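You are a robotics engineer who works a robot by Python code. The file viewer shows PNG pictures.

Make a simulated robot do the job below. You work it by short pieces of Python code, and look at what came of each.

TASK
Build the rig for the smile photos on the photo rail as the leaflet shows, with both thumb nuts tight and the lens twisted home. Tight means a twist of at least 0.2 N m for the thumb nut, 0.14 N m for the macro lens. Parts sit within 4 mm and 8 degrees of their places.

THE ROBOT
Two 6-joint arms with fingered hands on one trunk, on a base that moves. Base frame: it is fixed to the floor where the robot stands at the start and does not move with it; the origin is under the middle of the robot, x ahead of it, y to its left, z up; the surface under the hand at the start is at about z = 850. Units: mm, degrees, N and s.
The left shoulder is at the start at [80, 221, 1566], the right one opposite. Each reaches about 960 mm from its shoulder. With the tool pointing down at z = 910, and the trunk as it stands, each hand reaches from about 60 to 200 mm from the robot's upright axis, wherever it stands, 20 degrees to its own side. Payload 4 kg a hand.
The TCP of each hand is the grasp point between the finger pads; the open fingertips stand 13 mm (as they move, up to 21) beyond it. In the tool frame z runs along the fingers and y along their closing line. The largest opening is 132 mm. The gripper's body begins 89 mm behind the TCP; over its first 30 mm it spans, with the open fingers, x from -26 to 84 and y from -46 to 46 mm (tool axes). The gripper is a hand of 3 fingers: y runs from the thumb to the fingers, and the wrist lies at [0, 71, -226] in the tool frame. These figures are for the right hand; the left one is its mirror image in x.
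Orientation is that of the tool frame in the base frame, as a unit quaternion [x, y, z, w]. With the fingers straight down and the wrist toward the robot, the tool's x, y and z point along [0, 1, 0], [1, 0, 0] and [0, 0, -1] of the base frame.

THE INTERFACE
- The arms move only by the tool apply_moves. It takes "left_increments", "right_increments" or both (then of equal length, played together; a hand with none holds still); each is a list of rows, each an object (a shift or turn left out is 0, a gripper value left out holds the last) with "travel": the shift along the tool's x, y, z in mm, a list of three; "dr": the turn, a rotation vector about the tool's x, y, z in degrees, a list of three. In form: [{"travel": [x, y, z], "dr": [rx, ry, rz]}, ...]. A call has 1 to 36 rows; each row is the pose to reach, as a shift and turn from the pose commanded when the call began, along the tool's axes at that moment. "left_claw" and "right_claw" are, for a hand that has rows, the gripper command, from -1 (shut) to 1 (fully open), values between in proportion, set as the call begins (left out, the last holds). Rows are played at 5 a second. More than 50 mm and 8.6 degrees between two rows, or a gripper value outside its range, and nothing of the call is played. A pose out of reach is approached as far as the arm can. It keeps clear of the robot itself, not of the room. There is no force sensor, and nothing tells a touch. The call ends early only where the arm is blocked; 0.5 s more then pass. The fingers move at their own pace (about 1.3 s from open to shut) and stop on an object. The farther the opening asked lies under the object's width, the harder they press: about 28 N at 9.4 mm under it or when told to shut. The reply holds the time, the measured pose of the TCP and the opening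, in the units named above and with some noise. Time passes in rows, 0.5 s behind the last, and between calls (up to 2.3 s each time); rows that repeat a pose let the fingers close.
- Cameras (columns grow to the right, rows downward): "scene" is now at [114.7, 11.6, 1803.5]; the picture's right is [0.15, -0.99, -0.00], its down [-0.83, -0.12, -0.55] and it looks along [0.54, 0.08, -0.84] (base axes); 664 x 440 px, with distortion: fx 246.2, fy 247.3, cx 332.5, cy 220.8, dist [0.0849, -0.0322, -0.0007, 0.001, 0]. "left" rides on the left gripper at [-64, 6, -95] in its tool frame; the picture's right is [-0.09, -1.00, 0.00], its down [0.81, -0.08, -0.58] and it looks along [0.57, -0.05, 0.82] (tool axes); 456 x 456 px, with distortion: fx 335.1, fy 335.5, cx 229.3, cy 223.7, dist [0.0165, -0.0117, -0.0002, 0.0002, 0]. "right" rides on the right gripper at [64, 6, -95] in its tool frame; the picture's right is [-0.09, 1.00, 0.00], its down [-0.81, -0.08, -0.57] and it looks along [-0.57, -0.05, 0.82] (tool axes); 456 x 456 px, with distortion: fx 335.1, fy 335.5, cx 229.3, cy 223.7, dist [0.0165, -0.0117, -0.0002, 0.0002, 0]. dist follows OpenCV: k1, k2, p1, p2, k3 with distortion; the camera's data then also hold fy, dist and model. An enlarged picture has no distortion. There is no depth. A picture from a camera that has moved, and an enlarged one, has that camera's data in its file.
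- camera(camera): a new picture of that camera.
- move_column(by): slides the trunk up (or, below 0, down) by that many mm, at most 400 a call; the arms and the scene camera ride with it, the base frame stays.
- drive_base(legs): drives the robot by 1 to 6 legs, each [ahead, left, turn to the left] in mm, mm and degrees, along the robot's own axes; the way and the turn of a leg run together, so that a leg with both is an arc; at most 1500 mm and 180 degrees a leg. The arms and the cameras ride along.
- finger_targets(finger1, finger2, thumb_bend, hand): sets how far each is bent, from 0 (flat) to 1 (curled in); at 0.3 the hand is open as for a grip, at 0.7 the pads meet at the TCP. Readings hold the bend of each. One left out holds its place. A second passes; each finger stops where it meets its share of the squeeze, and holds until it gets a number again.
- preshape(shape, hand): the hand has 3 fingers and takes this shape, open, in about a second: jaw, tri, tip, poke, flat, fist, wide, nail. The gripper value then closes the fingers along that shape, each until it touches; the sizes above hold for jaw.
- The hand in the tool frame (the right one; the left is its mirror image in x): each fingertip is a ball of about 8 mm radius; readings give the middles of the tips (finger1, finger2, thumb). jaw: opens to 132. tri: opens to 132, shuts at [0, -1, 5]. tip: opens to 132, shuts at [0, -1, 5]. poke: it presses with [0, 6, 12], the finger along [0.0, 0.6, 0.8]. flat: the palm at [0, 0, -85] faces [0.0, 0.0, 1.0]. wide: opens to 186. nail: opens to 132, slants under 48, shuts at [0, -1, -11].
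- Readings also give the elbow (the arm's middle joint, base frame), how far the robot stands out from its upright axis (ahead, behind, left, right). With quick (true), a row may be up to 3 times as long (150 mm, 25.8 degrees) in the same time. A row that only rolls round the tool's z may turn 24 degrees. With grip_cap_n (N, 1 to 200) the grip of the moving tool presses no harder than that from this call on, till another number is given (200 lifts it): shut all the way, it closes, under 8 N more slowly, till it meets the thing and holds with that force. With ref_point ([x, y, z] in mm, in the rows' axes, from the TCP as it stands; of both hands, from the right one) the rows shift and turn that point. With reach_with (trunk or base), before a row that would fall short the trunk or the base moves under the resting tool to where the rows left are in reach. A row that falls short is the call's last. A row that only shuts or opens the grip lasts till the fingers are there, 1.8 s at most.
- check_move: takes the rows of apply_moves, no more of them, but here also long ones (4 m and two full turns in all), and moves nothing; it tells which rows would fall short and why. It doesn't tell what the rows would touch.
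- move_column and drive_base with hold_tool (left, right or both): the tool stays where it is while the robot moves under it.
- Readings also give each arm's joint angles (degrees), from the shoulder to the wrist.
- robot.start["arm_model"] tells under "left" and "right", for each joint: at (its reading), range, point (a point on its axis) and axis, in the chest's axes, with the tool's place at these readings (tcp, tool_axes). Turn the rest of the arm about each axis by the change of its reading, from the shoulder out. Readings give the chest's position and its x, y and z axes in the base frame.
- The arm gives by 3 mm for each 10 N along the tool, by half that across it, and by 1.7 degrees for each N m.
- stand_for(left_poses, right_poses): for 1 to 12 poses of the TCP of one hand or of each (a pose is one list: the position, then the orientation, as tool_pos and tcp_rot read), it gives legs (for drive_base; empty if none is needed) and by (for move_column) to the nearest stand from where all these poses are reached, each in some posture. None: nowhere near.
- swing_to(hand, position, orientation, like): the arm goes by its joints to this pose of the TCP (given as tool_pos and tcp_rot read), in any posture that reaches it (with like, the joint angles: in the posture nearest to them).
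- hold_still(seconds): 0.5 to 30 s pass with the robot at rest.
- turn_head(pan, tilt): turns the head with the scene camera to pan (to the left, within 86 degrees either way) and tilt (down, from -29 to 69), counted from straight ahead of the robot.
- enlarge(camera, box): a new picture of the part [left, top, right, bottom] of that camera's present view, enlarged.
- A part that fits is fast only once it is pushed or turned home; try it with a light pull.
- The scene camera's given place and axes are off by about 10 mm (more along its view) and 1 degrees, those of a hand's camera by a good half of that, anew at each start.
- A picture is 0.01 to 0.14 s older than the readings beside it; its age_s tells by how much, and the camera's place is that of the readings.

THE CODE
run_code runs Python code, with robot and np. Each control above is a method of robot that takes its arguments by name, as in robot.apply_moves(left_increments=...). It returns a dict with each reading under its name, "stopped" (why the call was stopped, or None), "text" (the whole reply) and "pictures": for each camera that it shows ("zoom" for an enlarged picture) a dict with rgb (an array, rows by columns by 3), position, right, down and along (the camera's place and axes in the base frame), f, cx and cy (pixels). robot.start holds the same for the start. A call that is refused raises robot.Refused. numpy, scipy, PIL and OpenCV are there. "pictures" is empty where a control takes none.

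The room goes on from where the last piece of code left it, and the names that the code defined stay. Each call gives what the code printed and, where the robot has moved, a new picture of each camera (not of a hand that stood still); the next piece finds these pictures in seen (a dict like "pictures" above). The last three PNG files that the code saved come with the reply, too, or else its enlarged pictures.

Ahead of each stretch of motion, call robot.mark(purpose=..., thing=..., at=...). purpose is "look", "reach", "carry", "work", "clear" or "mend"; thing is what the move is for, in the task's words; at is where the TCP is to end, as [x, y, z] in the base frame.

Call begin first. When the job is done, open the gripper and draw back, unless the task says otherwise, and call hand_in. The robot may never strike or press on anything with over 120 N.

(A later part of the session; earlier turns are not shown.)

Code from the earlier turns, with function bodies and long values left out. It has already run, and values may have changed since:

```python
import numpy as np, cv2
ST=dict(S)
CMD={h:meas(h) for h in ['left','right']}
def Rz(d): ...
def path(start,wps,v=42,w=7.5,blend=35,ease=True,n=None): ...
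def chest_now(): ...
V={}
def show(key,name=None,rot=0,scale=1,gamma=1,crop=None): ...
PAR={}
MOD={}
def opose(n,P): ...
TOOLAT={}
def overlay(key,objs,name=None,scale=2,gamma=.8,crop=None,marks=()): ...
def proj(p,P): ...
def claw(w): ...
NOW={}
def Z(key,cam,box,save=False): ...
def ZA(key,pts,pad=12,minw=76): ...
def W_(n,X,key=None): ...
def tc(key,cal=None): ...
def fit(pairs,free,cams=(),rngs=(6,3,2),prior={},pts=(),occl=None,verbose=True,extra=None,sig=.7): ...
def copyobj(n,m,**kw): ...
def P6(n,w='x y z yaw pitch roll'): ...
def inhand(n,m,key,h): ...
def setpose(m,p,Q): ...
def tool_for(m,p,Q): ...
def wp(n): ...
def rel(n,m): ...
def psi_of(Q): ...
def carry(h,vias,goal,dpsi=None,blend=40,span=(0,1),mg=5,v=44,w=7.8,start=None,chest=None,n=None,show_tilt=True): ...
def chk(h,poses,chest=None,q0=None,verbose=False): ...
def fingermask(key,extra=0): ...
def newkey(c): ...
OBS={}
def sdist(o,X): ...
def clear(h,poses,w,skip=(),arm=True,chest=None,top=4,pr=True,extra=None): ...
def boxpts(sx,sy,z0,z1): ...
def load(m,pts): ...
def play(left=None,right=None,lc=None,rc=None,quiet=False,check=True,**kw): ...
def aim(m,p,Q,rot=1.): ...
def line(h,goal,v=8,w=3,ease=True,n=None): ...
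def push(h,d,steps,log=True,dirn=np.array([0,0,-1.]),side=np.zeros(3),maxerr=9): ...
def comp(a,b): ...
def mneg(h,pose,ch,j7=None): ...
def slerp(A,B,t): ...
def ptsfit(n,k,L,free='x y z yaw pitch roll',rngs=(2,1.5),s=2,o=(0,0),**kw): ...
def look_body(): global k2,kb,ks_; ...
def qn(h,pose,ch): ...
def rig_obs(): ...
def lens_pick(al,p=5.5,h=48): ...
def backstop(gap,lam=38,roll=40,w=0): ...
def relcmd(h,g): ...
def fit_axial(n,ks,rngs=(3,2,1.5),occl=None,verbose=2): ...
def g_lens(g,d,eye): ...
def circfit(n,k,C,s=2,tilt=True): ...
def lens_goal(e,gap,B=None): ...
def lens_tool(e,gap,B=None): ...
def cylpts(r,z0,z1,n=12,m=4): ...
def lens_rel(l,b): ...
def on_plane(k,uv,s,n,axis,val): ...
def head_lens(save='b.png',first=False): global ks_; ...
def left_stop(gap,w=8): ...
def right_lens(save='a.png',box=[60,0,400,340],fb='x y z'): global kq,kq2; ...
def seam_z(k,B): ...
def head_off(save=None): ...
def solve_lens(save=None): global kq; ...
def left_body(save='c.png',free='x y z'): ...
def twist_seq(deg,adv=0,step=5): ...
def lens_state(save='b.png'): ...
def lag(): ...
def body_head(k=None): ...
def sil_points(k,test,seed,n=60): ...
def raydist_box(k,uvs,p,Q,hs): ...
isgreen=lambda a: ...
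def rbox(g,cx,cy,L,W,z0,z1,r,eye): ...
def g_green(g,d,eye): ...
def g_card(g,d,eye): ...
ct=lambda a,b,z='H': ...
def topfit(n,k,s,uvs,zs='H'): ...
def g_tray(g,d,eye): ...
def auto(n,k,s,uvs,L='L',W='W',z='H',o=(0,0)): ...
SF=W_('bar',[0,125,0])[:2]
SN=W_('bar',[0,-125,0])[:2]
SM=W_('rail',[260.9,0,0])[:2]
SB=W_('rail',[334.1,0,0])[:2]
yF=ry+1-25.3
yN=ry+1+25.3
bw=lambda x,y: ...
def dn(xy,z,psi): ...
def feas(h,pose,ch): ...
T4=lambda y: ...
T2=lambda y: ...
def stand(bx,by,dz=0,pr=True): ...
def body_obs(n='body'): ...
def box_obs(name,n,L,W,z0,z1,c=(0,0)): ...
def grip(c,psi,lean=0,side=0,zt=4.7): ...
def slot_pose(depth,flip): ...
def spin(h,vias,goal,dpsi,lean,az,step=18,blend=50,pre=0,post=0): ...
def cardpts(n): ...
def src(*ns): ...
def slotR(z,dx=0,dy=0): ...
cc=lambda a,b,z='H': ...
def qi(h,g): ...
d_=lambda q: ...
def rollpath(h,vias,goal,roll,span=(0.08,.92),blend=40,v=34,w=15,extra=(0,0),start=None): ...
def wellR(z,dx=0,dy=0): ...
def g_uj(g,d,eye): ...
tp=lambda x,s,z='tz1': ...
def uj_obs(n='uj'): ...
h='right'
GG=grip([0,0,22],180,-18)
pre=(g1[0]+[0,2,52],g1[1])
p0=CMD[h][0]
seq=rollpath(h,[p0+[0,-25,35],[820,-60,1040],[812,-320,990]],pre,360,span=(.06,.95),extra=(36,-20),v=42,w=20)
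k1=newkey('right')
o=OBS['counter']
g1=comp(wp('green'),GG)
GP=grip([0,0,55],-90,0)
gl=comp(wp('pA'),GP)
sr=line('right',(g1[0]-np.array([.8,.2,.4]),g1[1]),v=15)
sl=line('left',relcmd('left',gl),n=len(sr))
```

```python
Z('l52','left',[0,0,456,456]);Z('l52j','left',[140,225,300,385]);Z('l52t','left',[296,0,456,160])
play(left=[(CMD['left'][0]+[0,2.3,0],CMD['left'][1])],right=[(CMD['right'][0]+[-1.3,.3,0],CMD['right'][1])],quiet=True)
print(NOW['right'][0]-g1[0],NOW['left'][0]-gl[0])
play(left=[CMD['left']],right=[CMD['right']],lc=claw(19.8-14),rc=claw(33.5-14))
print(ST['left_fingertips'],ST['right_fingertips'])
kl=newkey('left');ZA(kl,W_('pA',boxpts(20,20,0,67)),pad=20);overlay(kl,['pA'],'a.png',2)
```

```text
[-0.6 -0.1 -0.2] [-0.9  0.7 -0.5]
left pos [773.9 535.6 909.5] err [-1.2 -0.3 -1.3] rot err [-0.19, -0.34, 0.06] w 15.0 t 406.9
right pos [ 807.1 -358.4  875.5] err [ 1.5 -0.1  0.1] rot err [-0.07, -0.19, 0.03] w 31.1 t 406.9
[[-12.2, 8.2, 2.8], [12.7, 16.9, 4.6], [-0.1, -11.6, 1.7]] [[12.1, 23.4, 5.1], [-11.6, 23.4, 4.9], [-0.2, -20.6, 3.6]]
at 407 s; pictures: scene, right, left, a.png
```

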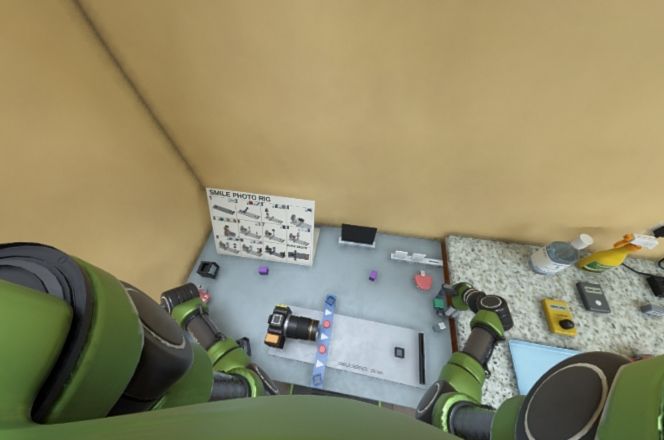

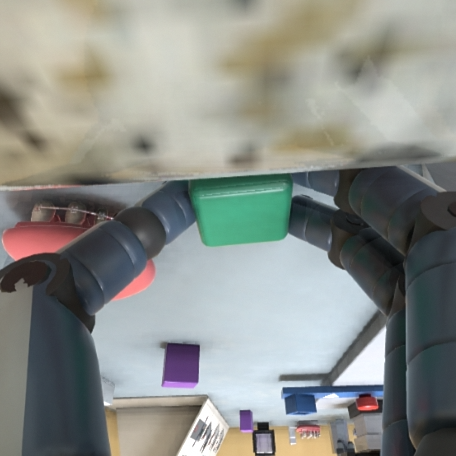

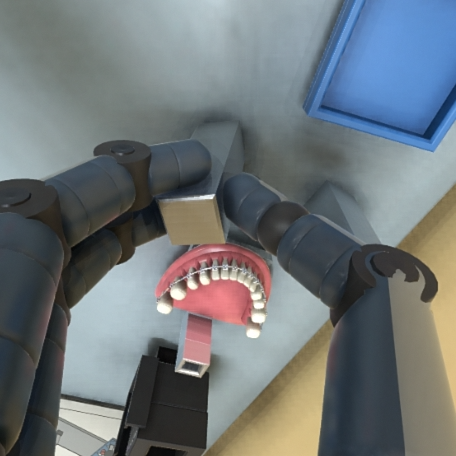

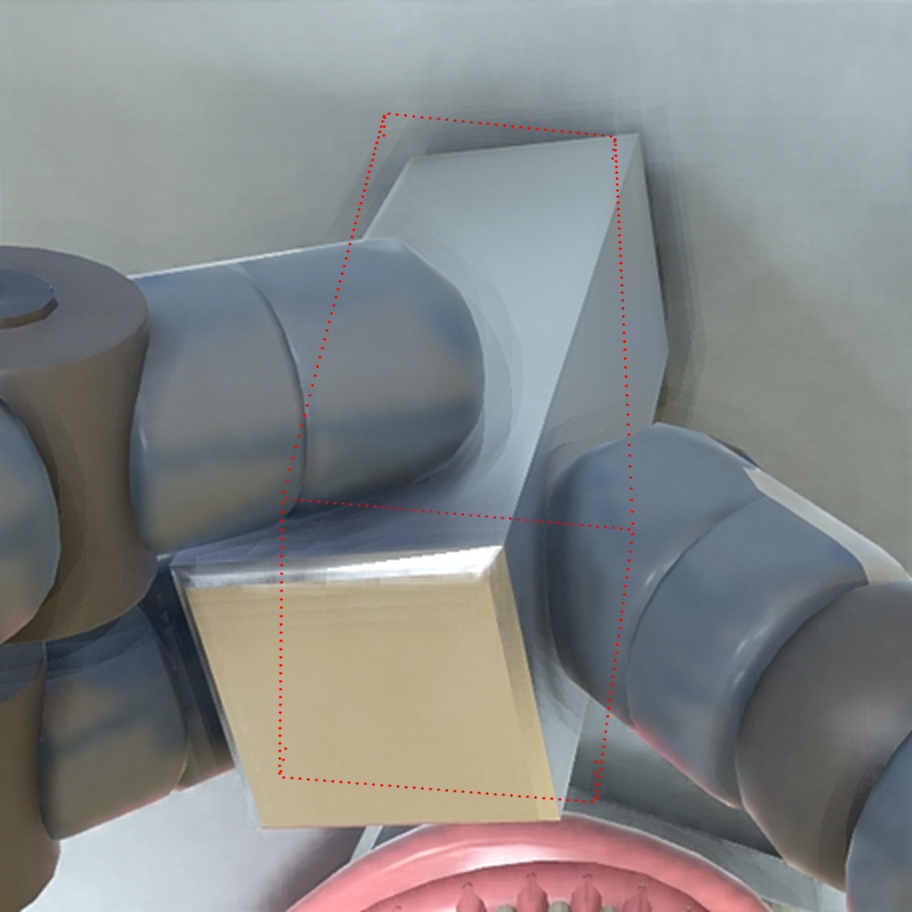

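```python
inhand('pA','pH',kl,'left')
print(proj(tc(kl),W_('pA',[[a*9.9,b*9.9,z] for z in (0,67.3) for a in (1,-1) for b in (1,-1)]))*2+.5)
L=[((-9.9,-9.9,.3),412,157),((-9.9,9.9,.3),638,134),((9.9,9.9,.3),668,355),((-9.9,-9.9,66.9),171,568),((-9.9,9.9,66.9),505,545),((9.9,9.9,66.9),563,822),((9.9,-9.9,66.9),259,830)]
ptsfit('pH',kl,L,rngs=None,verbose=2);print(rel('pH','pA'))
print(proj(tc(kl),W_('pH',[l[0] for l in L]))*2+.5-np.array([l[1:] for l in L]))
p,Q=opose('pH',PAR);print('tips in post frame',(np.array(ST['left_fingertips'])-p)@Q)
print(W_('pH',[[a*9.9,b*9.9,0] for a in (1,-1) for b in (1,-1)]))
overlay(kl,['pH'],'a.png',2)
```

```text
[[590.5 348.3]
 [375.5 328. ]
 [614.6 136.3]
 [384.3 112.9]
 [595.6 801.8]
 [279.1 776.5]
 [632.6 529.1]
 [281.9 498. ]]
pH.x=1.04(0.26)  pH.y=-4.13(0.15)  pH.z=56.82(0.53)  pH.yaw=-14.59(0.35)  pH.pitch=0.17(0.21)  pH.roll=-171.89(0.17)
(array([0.6, 4.7, 2.3]), array([14.6, -0.4,  7.8]))
[[-0.2  2.2]
 [ 0.5  0.9]
 [ 0.1 -3.7]
 [ 0.7 -1.4]
 [ 0.8  0.3]
 [-0.8 -0.4]
 [-1.1  1.8]]
tips in post frame [[-15.8  -0.9  54.7]
 [  6.1 -15.7  55. ]
 [  0.9  15.2  53.5]]
[[780.5 552.3 854.1]
 [787.5 534.  851.4]
 [762.  545.3 854. ]
 [769.  526.9 851.3]]
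at 407 s; pictures: a.png
```

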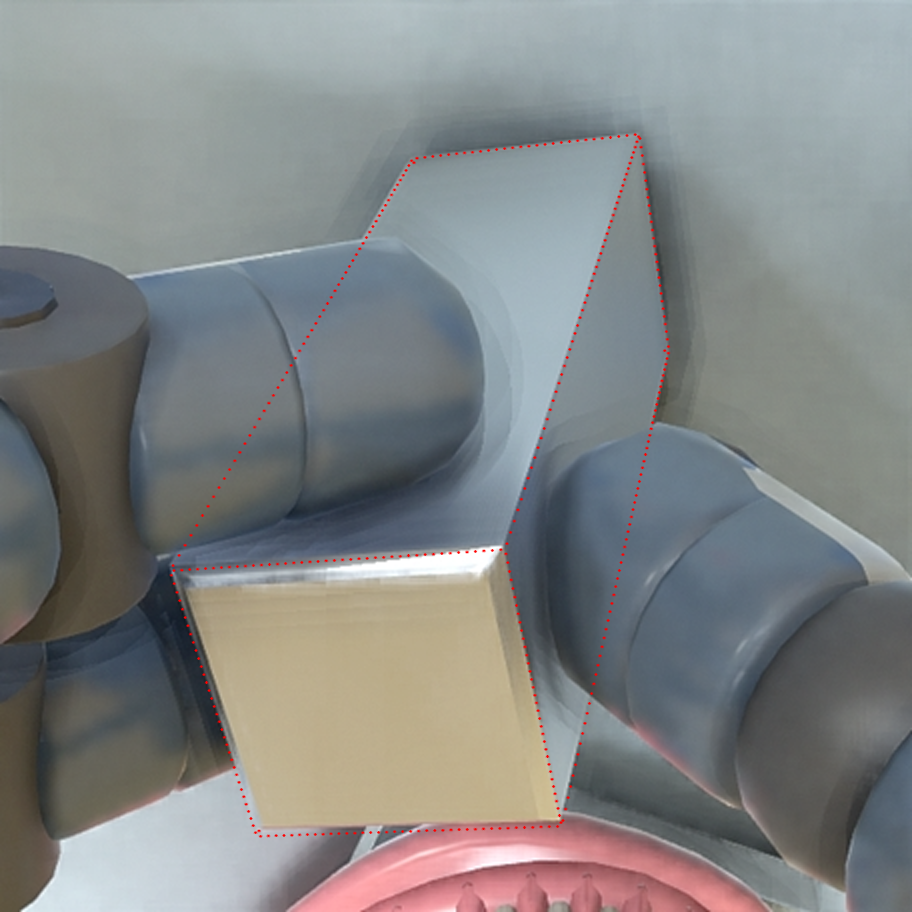

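```python
print(SF,yF,SN,yN,SM,SB);print([n for n in MOD if 'sock' in n.lower() or MOD[n]['type'].startswith('sock')]);print({k:round(v,1) for k,v in PAR.items() if k.startswith('sock')});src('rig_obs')
OBS.pop('postA',None);OBS.pop('green',None)
for k in range(4):
    g=tool_for('pH',np.array([SF[0],SF[1],873.]),Rz(yF+90*k));print(k,'psi %.0f'%psi_of(g[1]),qi('left',g));clear('left',[g],30,skip=('g_bsF',))
inhand('green','gH',k1,'right');tp,T=NOW['right'];p,Q=wp('green');setpose('gH',T.T@(p-tp),T.T@Q)
def shoe(z,dx=0,dy=0,k=90): return comp(wp('bodyO'),(np.array([-18.05+dx,dy,z]),Rz(k)))
for k in (0,90,180,270):
    g=tool_for('gH',*shoe(114.4+12,k=k));print(k,'psi %.0f'%psi_of(g[1]),qi('right',g))
```

```text
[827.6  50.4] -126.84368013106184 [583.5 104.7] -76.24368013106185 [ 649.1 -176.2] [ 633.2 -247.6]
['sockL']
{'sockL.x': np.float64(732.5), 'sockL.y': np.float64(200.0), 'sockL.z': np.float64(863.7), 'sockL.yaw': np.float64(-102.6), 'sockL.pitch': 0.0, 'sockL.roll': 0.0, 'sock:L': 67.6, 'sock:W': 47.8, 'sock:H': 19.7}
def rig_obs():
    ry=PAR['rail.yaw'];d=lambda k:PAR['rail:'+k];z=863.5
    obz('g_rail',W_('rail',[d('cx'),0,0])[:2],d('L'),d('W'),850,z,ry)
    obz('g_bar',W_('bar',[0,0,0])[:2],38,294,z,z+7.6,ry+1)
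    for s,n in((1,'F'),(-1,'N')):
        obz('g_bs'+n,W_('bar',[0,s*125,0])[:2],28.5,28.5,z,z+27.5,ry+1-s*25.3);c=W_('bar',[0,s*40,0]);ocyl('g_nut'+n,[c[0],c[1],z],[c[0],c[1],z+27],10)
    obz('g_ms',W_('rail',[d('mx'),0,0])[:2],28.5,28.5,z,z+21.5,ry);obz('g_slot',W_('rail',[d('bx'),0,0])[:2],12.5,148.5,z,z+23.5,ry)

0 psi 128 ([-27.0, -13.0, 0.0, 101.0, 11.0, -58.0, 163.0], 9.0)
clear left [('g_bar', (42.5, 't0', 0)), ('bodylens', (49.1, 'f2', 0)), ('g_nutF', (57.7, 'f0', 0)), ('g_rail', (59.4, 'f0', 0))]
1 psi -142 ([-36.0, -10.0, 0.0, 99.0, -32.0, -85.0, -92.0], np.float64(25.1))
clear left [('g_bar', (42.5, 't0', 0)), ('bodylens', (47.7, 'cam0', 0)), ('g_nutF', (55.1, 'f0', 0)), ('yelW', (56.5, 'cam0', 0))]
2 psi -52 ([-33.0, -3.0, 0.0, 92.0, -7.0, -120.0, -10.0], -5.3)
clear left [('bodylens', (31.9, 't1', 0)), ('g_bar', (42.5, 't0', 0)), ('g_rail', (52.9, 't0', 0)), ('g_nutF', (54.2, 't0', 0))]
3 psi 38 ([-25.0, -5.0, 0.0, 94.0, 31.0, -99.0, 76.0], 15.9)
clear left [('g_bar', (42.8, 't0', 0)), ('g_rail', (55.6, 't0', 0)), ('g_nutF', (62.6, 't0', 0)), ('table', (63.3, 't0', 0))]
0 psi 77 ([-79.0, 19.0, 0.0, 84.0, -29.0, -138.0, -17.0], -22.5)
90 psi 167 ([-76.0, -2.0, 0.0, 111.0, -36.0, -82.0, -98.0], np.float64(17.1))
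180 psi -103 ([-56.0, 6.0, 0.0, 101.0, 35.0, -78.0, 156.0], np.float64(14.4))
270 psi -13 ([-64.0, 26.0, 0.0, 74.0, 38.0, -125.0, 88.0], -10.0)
at 407 s; pictures: none, as the robot has not moved
```

```python
g3=tool_for('gH',*shoe(114.4+13,k=180));p0=CMD['right'][0]
ld=load('gH',boxpts(33.5,33.5,0,31.5))
sr=carry('right',[p0+[0,3,75],[790,-120,1075],g3[0]+[6,-35,28]],g3,dpsi=87,blend=50,span=(.1,.95))
chk('right',sr);clear('right',sr[1:],31,extra=ld)
gF=tool_for('pH',np.array([SF[0],SF[1],873.]),Rz(yF+90));q0=CMD['left'][0]
wait=(np.array([850,430,1010.]),gF[1])
sl=path(CMD['left'],[(q0+[0,0,45],slerp(CMD['left'][1],wait[1],.1)),wait],v=22,w=6)
chk('left',sl);clear('left',sl[1:],15,extra=load('pH',boxpts(19.8,19.8,0,67.3)));print(len(sr),len(sl))
```

```text
right rows 18 min margin 13 at 13 max step 9 elbow 207 minJ4 86 end q [-56.    6.2   0.  101.3  34.4 -77.7 156.5]
clear right [('bodyshoe', (13.3, 'load', 16)), ('bodyhump3', (21.1, 'load', 16)), ('bodyhump2', (24.9, 'load', 16)), ('bodyeye', (28.4, 'load', 16))]
left rows 13 min margin -1 at 12 max step 6 elbow 182 minJ4 99 end q [  42.6  -15.4    0.   116.8   -2.1  -69.  -172.9]
clear left [('ljaw', (12.6, 'load', 2)), ('tray', (26.9, 'load', 0)), ('table', (30.6, 'load', 0)), ('postB', (38.0, 't0', 0))]
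18 13
at 407 s; pictures: none, as the robot has not moved
```

```python
wait=(np.array([830,440,1010.]),tool_for('pH',np.zeros(3),Rz(5))[1])
sl=path(CMD['left'],[(q0+[0,0,55],slerp(CMD['left'][1],wait[1],.3)),wait],v=18,w=6)
assert chk('left',sl) and clear('left',sl[1:],15,extra=load('pH',boxpts(19.8,19.8,0,67.3)))>10
robot.mark(purpose='carry',thing='green flash trigger',at=[float(x) for x in g3[0]-[0,0,20]])
play(left=sl,right=sr)
k1=newkey('right');Z(k1,'right',[0,0,456,456]);overlay(k1,['bodyO','gH'],'a.png',2,.6)
k2=newkey('right');ZA(k2,np.vstack([W_('gH',boxpts(34,34,0,32)),W_('bodyO',[[-5,12,107],[-31,12,107]])]),pad=12);overlay(k2,['bodyO','gH'],'b.png',2,.6)
print(rel('gH','bodyO'))
```

```text
left rows 12 min margin 30 at 11 max step 4 elbow 187 minJ4 99 end q [  40.9  -15.9    0.   117.3  -23.6  -78.8 -129.5]
clear left [('ljaw', (16.7, 'load', 2)), ('tray', (27.0, 'load', 0)), ('table', (27.1, 'load', 0)), ('postB', (35.9, 't0', 0))]
left pos [ 828.5  437.2 1009.7] err [-1.5 -2.8 -0.3] rot err [-0.22, -0.02, -0.07] w 13.9 t 412.1
right pos [ 737.6  214.8 1071.3] err [-0.3 -1.   1.1] rot err [-0.18, -0.28, -0.01] w 31.0 t 412.1
(array([-17. ,   0. , 128.5]), array([180. ,   0.1,  -0.3]))
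at 412 s; pictures: scene, right, left, a.png, b.png
```

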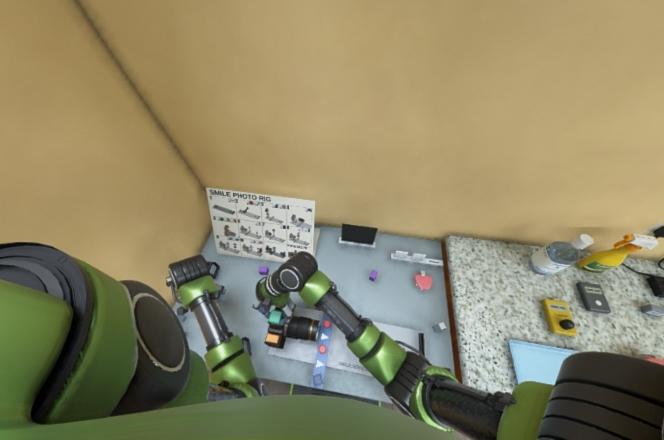

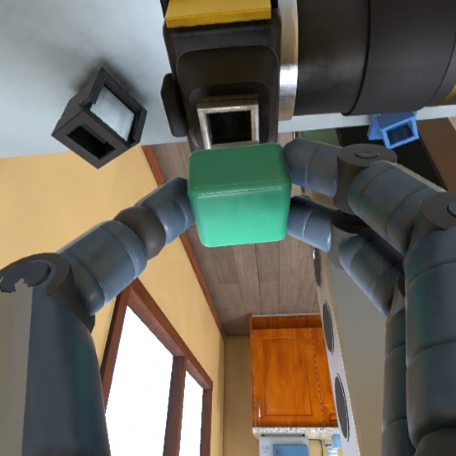

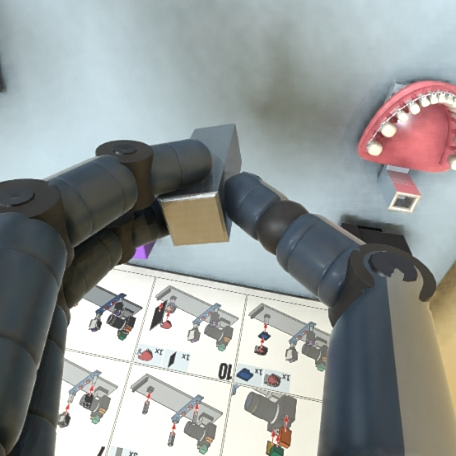

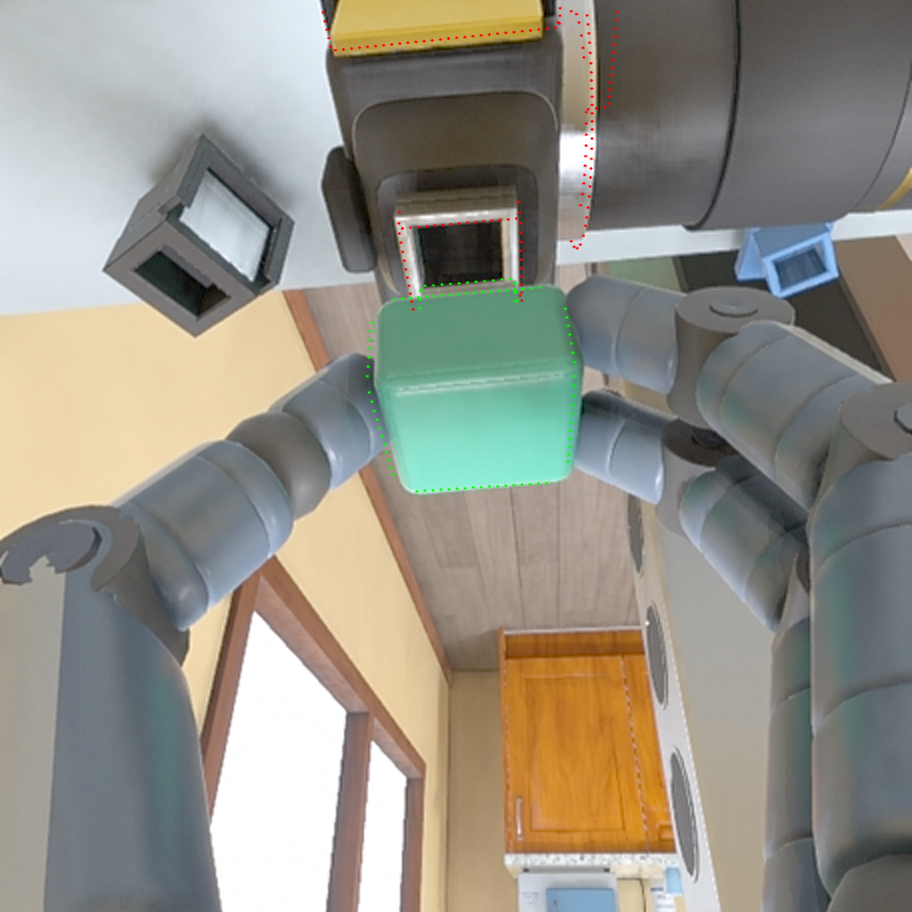

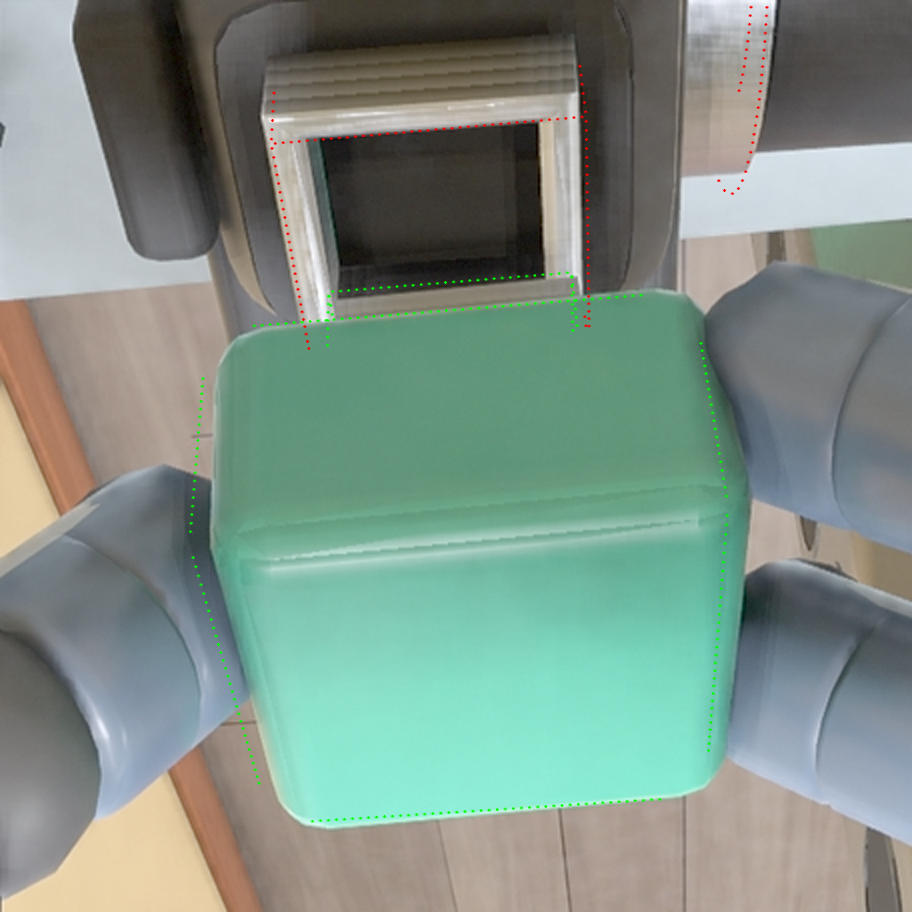

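```python
fingermask(k2)
PAR['gH.y']+=1.3
fit([('gH',k2)],P6('gH'),rngs=(6,3,2),prior={'gH.x':1,'gH.z':1,'gH.y':2,'gH.yaw':2,'gH.pitch':2,'gH.roll':3},occl=['gH'],verbose=1)
print(proj(tc(k2),W_('gH',[[9,-9,0],[-9,-9,0],[9,9,0],[-9,9,0]]))*2+.5)
k3=newkey('right');Z(k3,'right',[150,0,310,160]);show(k3,'b.png',0,2,.6)
copyobj('bodyO','bodyG');PAR['bodyG.pitch']=0;PAR['bodyG.roll']=0;setpose('bodyG',wp('bodyO')[0]+wp('bodyO')[1]@[0,0,110]-[0,0,110],Rz(PAR['bodyO.yaw']))
Ls=[((-30.25,12.25,114.2),261,119),((-5.8,12.25,114.2),580,92),((-30.25,12.25,107),266,60),((-5.8,12.25,107),574,35)]
ptsfit('bodyG',k2,Ls,free='x y z yaw',rngs=None,prior={'bodyG.yaw':1},verbose=2)
print(proj(tc(k2),W_('bodyG',[l[0] for l in Ls]))*2+.5-np.array([l[1:] for l in Ls]));print(rel('gH','bodyG'))
overlay(k2,['bodyG','gH'],'a.png',2,.6)
MOD['yelW']['parent']='bodyG';MOD['orgW']['parent']='bodyG';overlay(k3,['bodyG','yelW'],'c.png',2,.6)
```

```text
gH.x=5.90(0.07)  gH.y=-0.30(0.07)  gH.z=25.46(0.08)  gH.yaw=-89.86(0.14)  gH.pitch=2.51(0.20)  gH.roll=164.39(0.13)
gH/r_241 n96 m0.13
[[333.3 299. ]
 [574.5 275.5]
 [358.2 475.1]
 [575.8 454.3]]
bodyG.x=735.29(0.72)  bodyG.y=199.84(0.29)  bodyG.z=916.89(1.12)  bodyG.yaw=-102.32(0.52)
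[[-0.6 -2.6]
 [-0.4 -0.8]
 [-0.1  1.8]
 [ 1.1  1.6]]
(array([-16.1,  -3.1, 128.4]), array([178.7,  -3.9,   2.2]))
at 412 s; pictures: b.png, a.png, c.png
```

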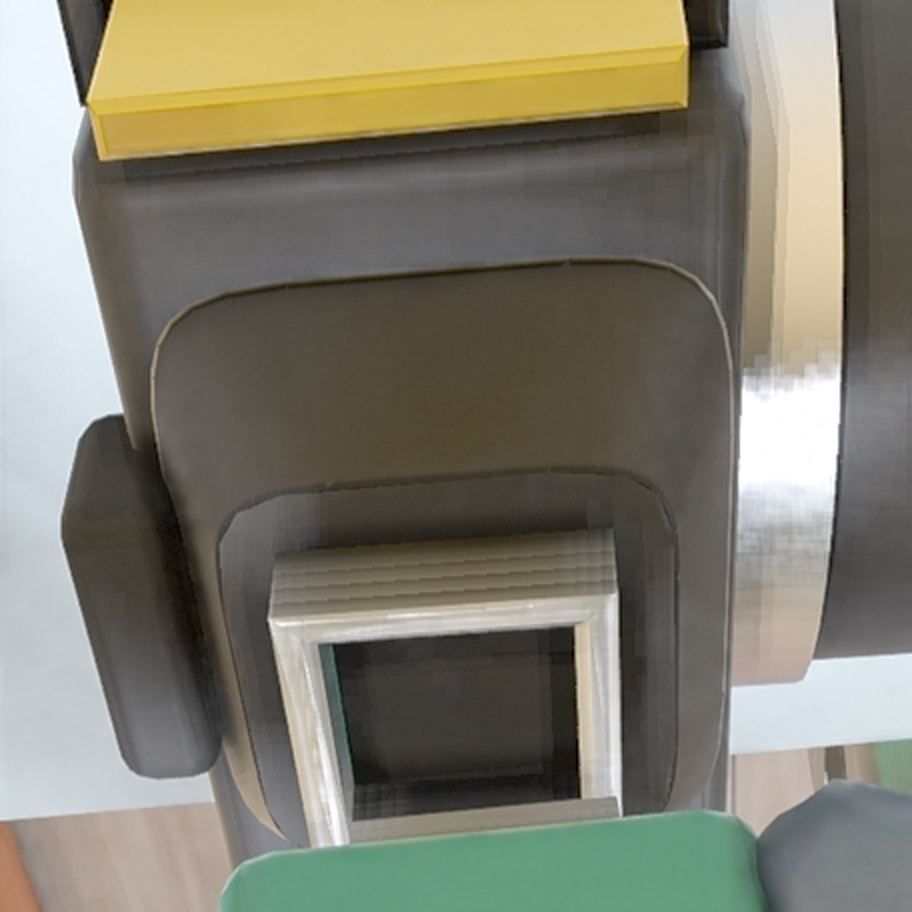

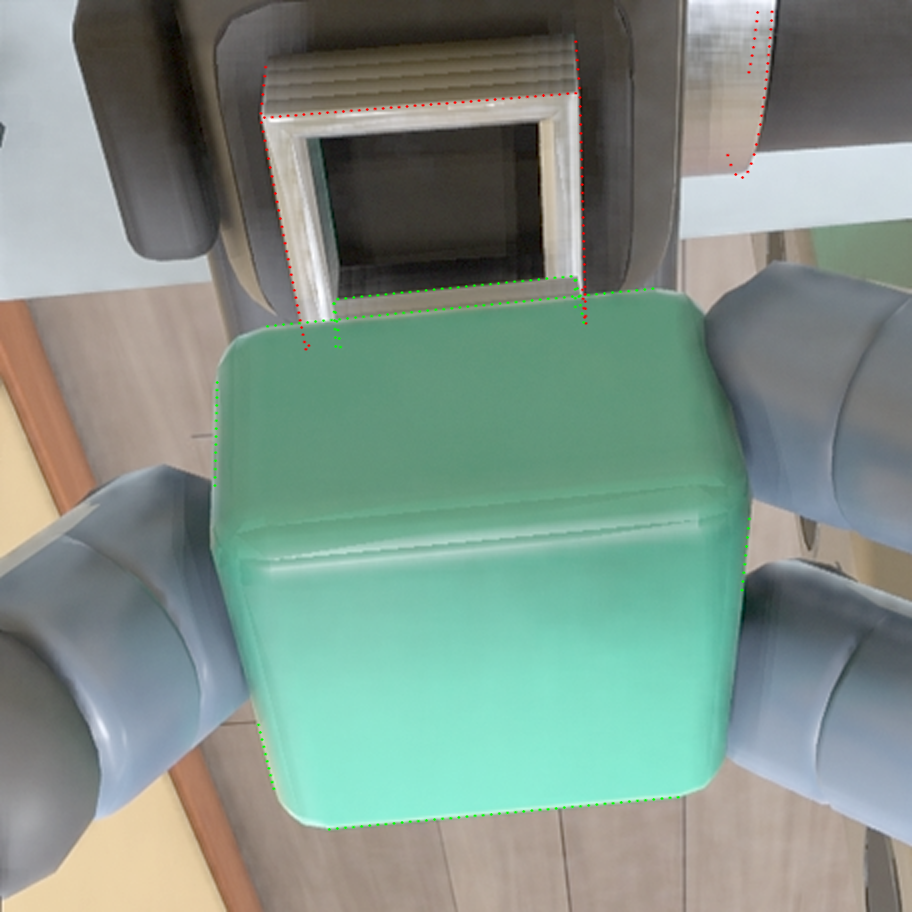

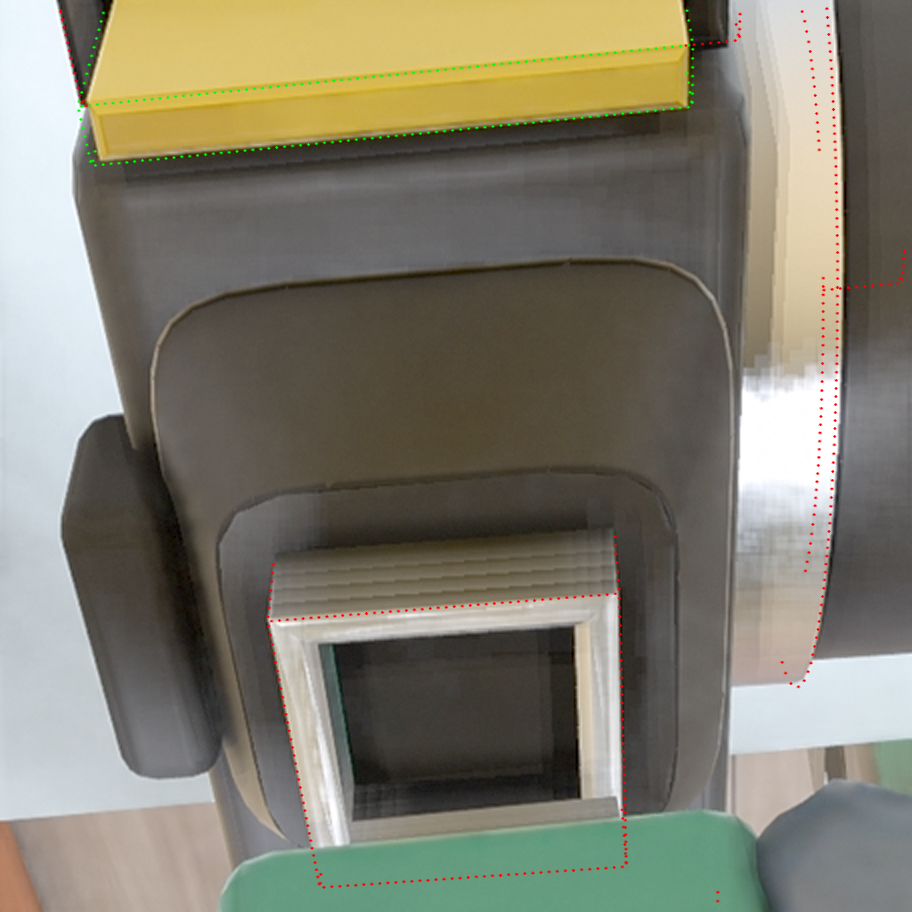

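```python
def shoe(z,dx=0,dy=0,k=180): return comp(wp('bodyG'),(np.array([-18.05+dx,dy,z]),Rz(k)))
g=aim('gH',*shoe(117),rot=.8);print(g[0]-CMD[h][0])
play(right=line(h,g,v=5,w=1.5));print(rel('gH','bodyG'))
k2=newkey('right');ZA(k2,np.vstack([W_('bodyG',[[-2,14,107],[-34,14,107],[-18,0,130]])]),pad=12);overlay(k2,['bodyG','gH'],'b.png',2,.6);show(k2,'a.png',0,2,.7)
```

```text
[  3.    2.8 -11.3]
right pos [ 742.2  218.2 1058.6] err [ 1.3 -0.4 -0.3] rot err [-0.04, -0.08, -0.1] w 30.2 t 413.3
(array([-19. ,   1.3, 115.7]), array([179.6,  -0.9,   0.7]))
at 413 s; pictures: scene, right, b.png, a.png
```

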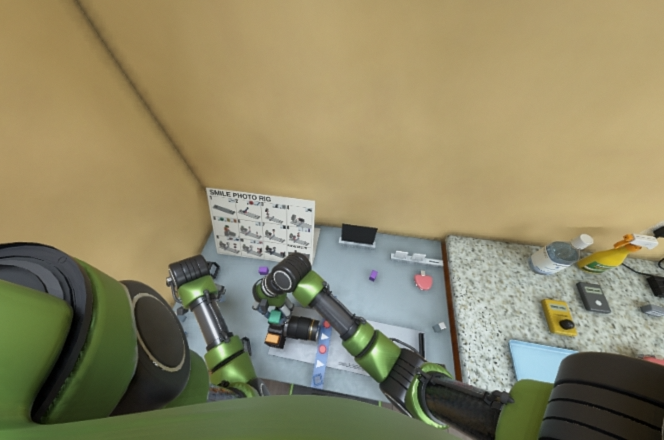

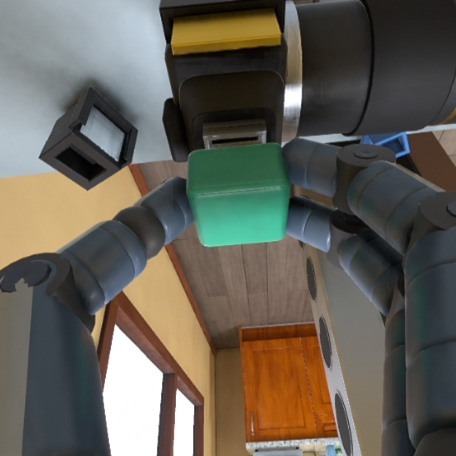

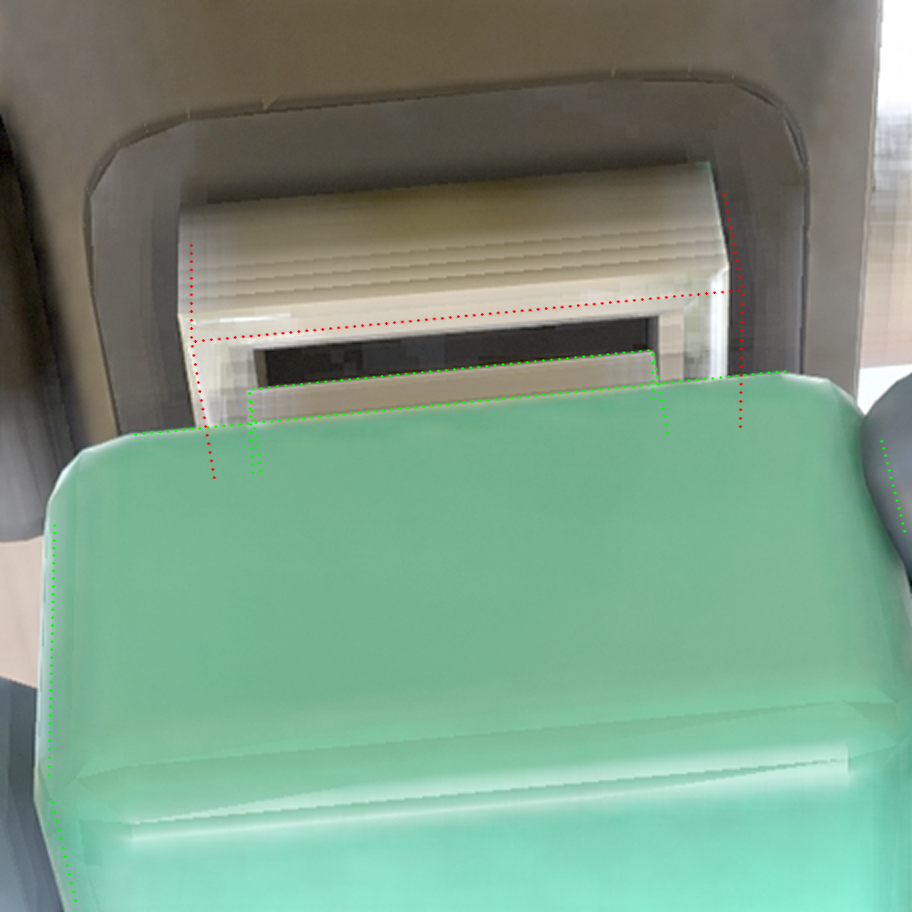

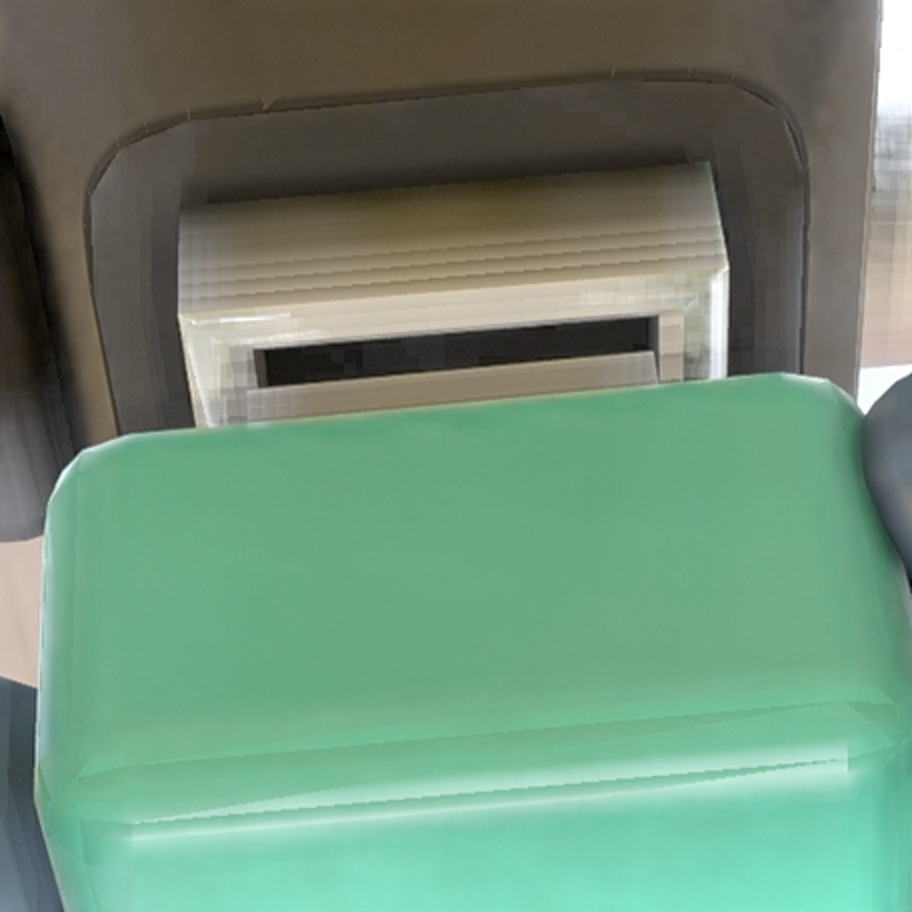

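```python
Ls=[((-30.25,12.25,114.2),178,316),((-5.8,12.25,114.2),729,268),((-30.25,12.25,107),180,210),((-5.8,12.25,107),711,162)]
ptsfit('bodyG',k2,Ls,free='x y z yaw',rngs=None,prior={'bodyG.yaw':.3,'bodyG.x':1,'bodyG.y':1,'bodyG.z':1},verbose=2)
r_=rel('gH','bodyG');print(r_)
side=wp('bodyG')[1]@np.array([-18.0-r_[0][0],0-r_[0][1],0]);print(side)
push(h,None,[1.5,4.0],side=side,maxerr=2)
print(rel('gH','bodyG'))
k2=newkey('right');ZA(k2,np.vstack([W_('bodyG',[[-2,14,107],[-34,14,107],[-18,0,130]])]),pad=22);overlay(k2,['bodyG','gH'],'b.png',2,.6)
```

```text
bodyG.x=736.23(0.35)  bodyG.y=200.14(0.11)  bodyG.z=916.20(0.48)  bodyG.yaw=-102.48(0.23)
(array([-18.5,   0.4, 116.3]), array([179.8,  -0.9,   0.7]))
[-0.5 -0.4  0. ]
cmd 1057.4 meas 1058.9 give 1.5 err [-0.7  0.2  1.5] w 30.2 [[12.1, 22.6, 5.3], [-12.3, 22.5, 5.1], [-0.2, -21.4, 3.3]]
cmd 1053.4 meas 1055.0 give 1.6 err [-0.7  0.9  1.6] w 30.2 [[12.1, 22.6, 5.3], [-12.3, 22.5, 5.1], [-0.2, -21.4, 3.3]]
(array([-18.8,  -2.2, 112.7]), array([179.9,  -0.9,   0.8]))
at 414 s; pictures: scene, right, b.png
```

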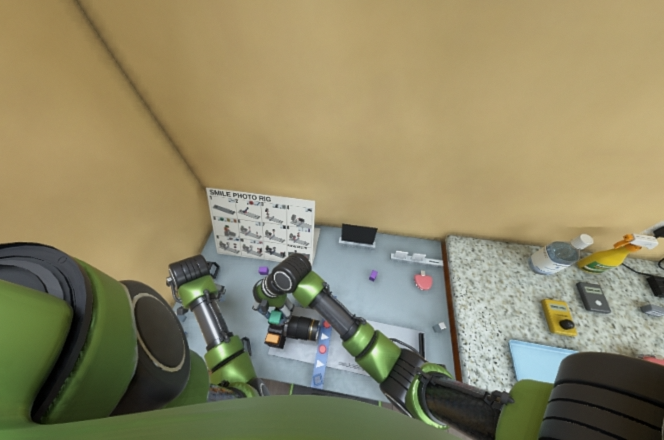

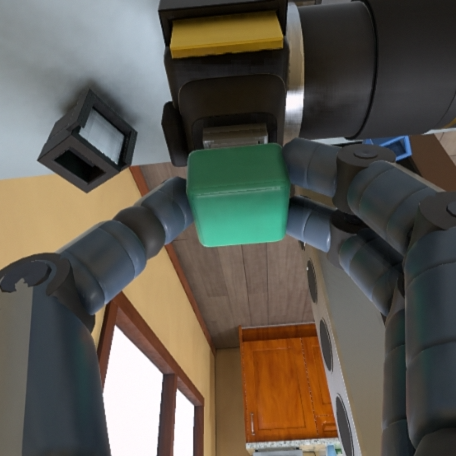

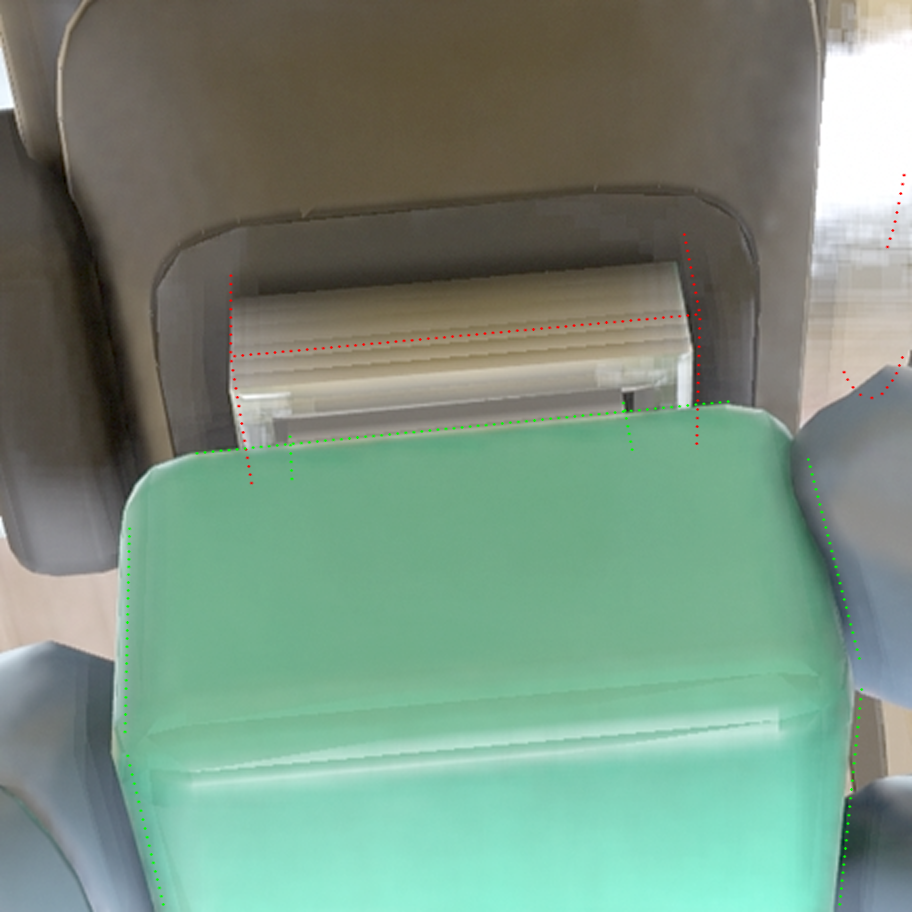

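```python
Ls=[((-30.25,12.25,114.2),231,396),((-5.8,12.25,114.2),693,352),((-30.25,12.25,107),232,299),((-5.8,12.25,107),677,261)]
copyobj('bodyG','bodyG2');ptsfit('bodyG2',k2,Ls,free='x y z yaw',rngs=None,prior={'bodyG2.yaw':.3},verbose=2);print(rel('gH','bodyG2'))
push(h,None,[5.5],side=wp('bodyG')[1]@np.array([0.3,0.6,0]),maxerr=2)
print(rel('gH','bodyG'))
k2=newkey('right');ZA(k2,np.vstack([W_('bodyG',[[-2,14,107],[-34,14,107],[-18,0,130]])]),pad=22);overlay(k2,['bodyG','gH'],'b.png',2,.6)
ks=newkey('scene');ZA(ks,W_('bodyG',[[-45,-70,0],[110,50,0],[-45,50,140]]),pad=4);overlay(ks,['body'],'a.png',1.5,.7)
```

```text
bodyG2.x=734.32(0.51)  bodyG2.y=200.85(0.14)  bodyG2.z=916.47(0.68)  bodyG2.yaw=-102.47(0.25)
(array([-18.6,  -0.2, 112.5]), array([179.9,  -0.9,   0.8]))
cmd 1047.9 meas 1048.7 give 0.8 err [0.6 0.1 0.8] w 30.2 [[12.1, 22.6, 5.3], [-12.3, 22.5, 5.1], [-0.2, -21.4, 3.3]]
(array([-18.1,  -0.2, 106.4]), array([179.9,  -0.9,   0.8]))
at 415 s; pictures: scene, right, b.png, a.png
```

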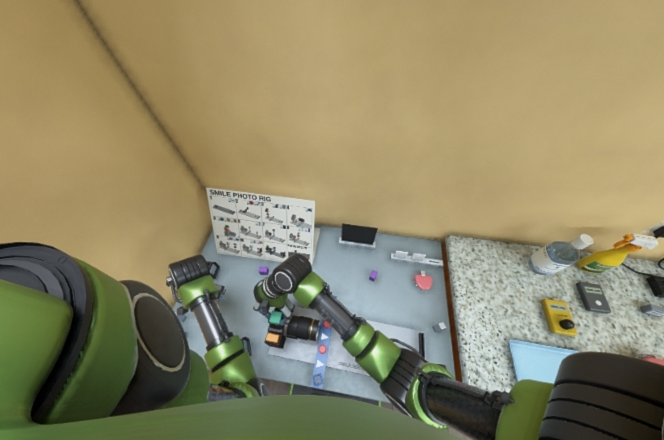

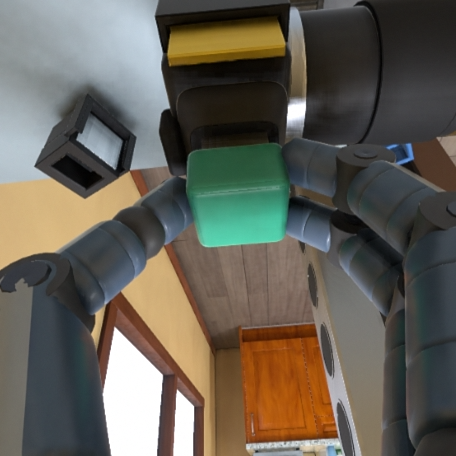

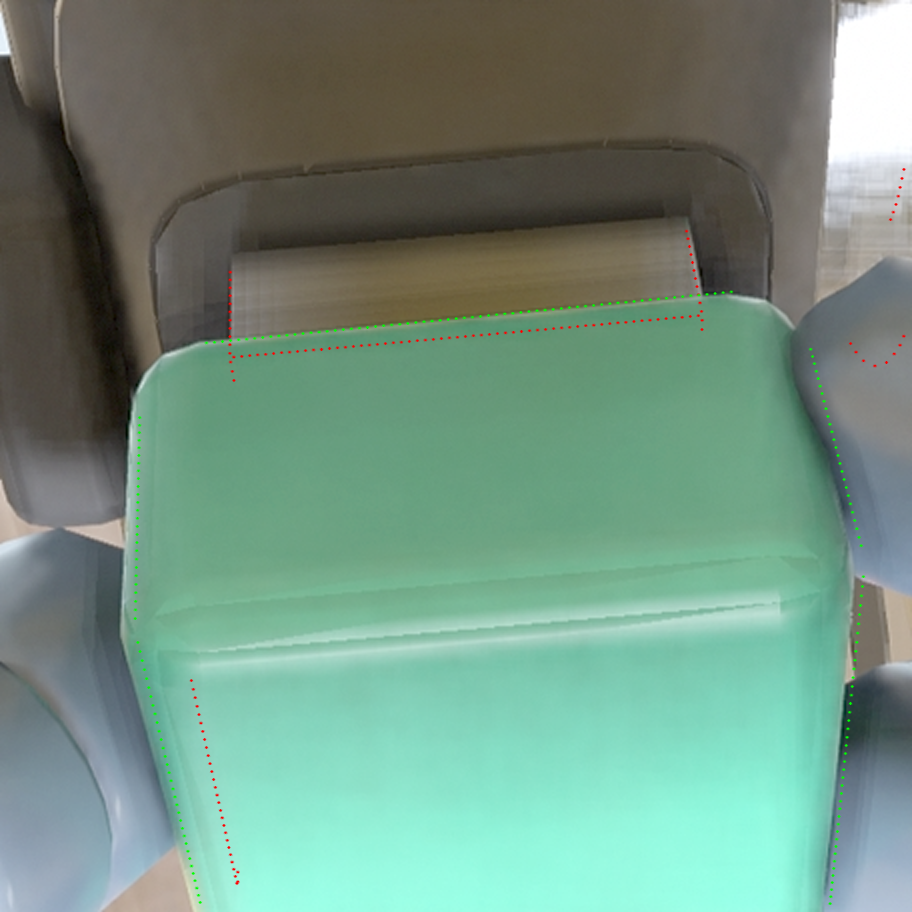

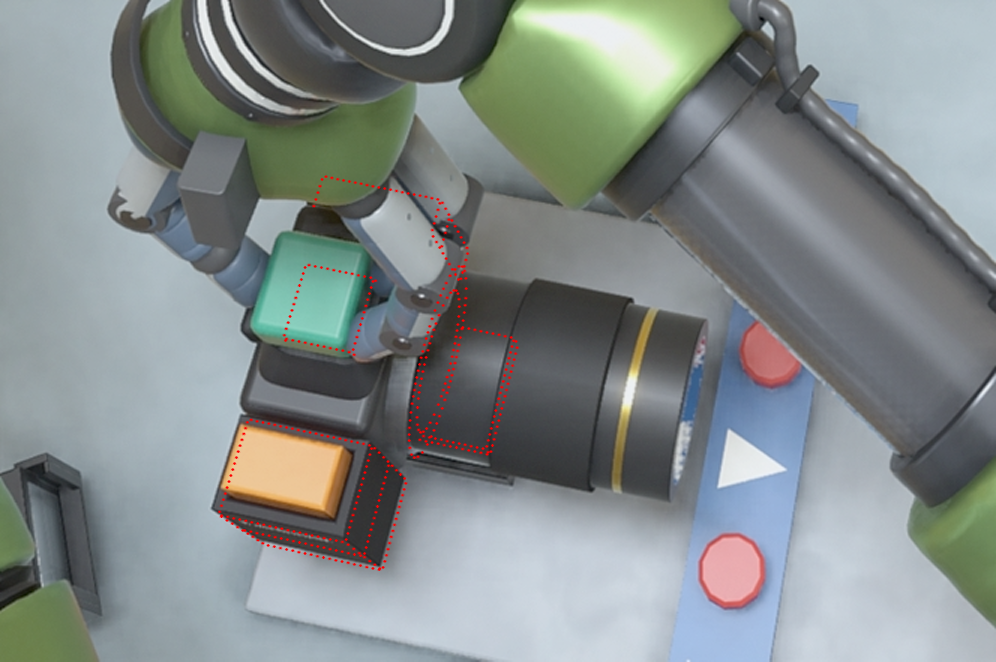

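```python
copyobj('gH','gW',hand=None,parent='bodyG');setpose('gW',np.array([-18.05,0,107]),np.eye(3));body_obs('bodyG');box_obs('gW','gW',34,34,9,32)
ry=PAR['rail.yaw'];ch=chest_now()
def enum(h,n,G,place,w,ks=range(4),skipP=(),skipT=(),chp=None,cht=None,thr=3,ps=(0,90,180,270),lns=(0,),sds=(0,),wr=None):
    for ln in lns:
      for sd in sds:
        for p_ in ps:
            gl=G(p_,ln,sd);g=comp(wp(n),gl);f=feas(h,g,chp or ch)
            if f<thr: continue
            c=clear(h,[g],w,skip=('table',)+skipP,pr=False,chest=chp);q=mneg(h,g,chp or ch);out=[]
            for k in ks:
                gp=comp(place(k),gl);f2=feas(h,gp,cht or ch)
                if f2>=thr: q2=mneg(h,gp,cht or ch);out.append('k%d psi %.0f f%.0f c%.0f J6 %.0f J7 %.0f'%(k,psi_of(gp[1]),f2,clear(h,[gp],wr or w,skip=('table',)+skipT,pr=False,chest=cht),q2[5],q2[6]))
            print('ln',ln,'sd',sd,'ps',p_,'psi %.0f f%.0f c%.0f J6 %.0f J7 %.0f'%(psi_of(g[1]),f,c,q[5],q[6]),'->',out)
enum('right','pC',lambda p,l,s:grip([0,0,52],p,l,s),lambda k:(np.array([SM[0],SM[1],863.5]),Rz(ry+90*k)),40,skipP=('postC',),lns=(-52,52))
```

```text
ln -52 sd 0 ps 0 psi 13 f4 c31 J6 -111 J7 16 -> []
ln -52 sd 0 ps 180 psi -167 f16 c-26 J6 -99 J7 118 -> []
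ln 52 sd 0 ps 90 psi 103 f18 c22 J6 -97 J7 -121 -> ['k2 psi 167 f17 c17 J6 -98 J7 -123']
ln 52 sd 0 ps 180 psi -167 f25 c35 J6 -28 J7 -142 -> ['k1 psi 167 f17 c17 J6 -98 J7 -123']
at 415 s; pictures: none, as the robot has not moved
```

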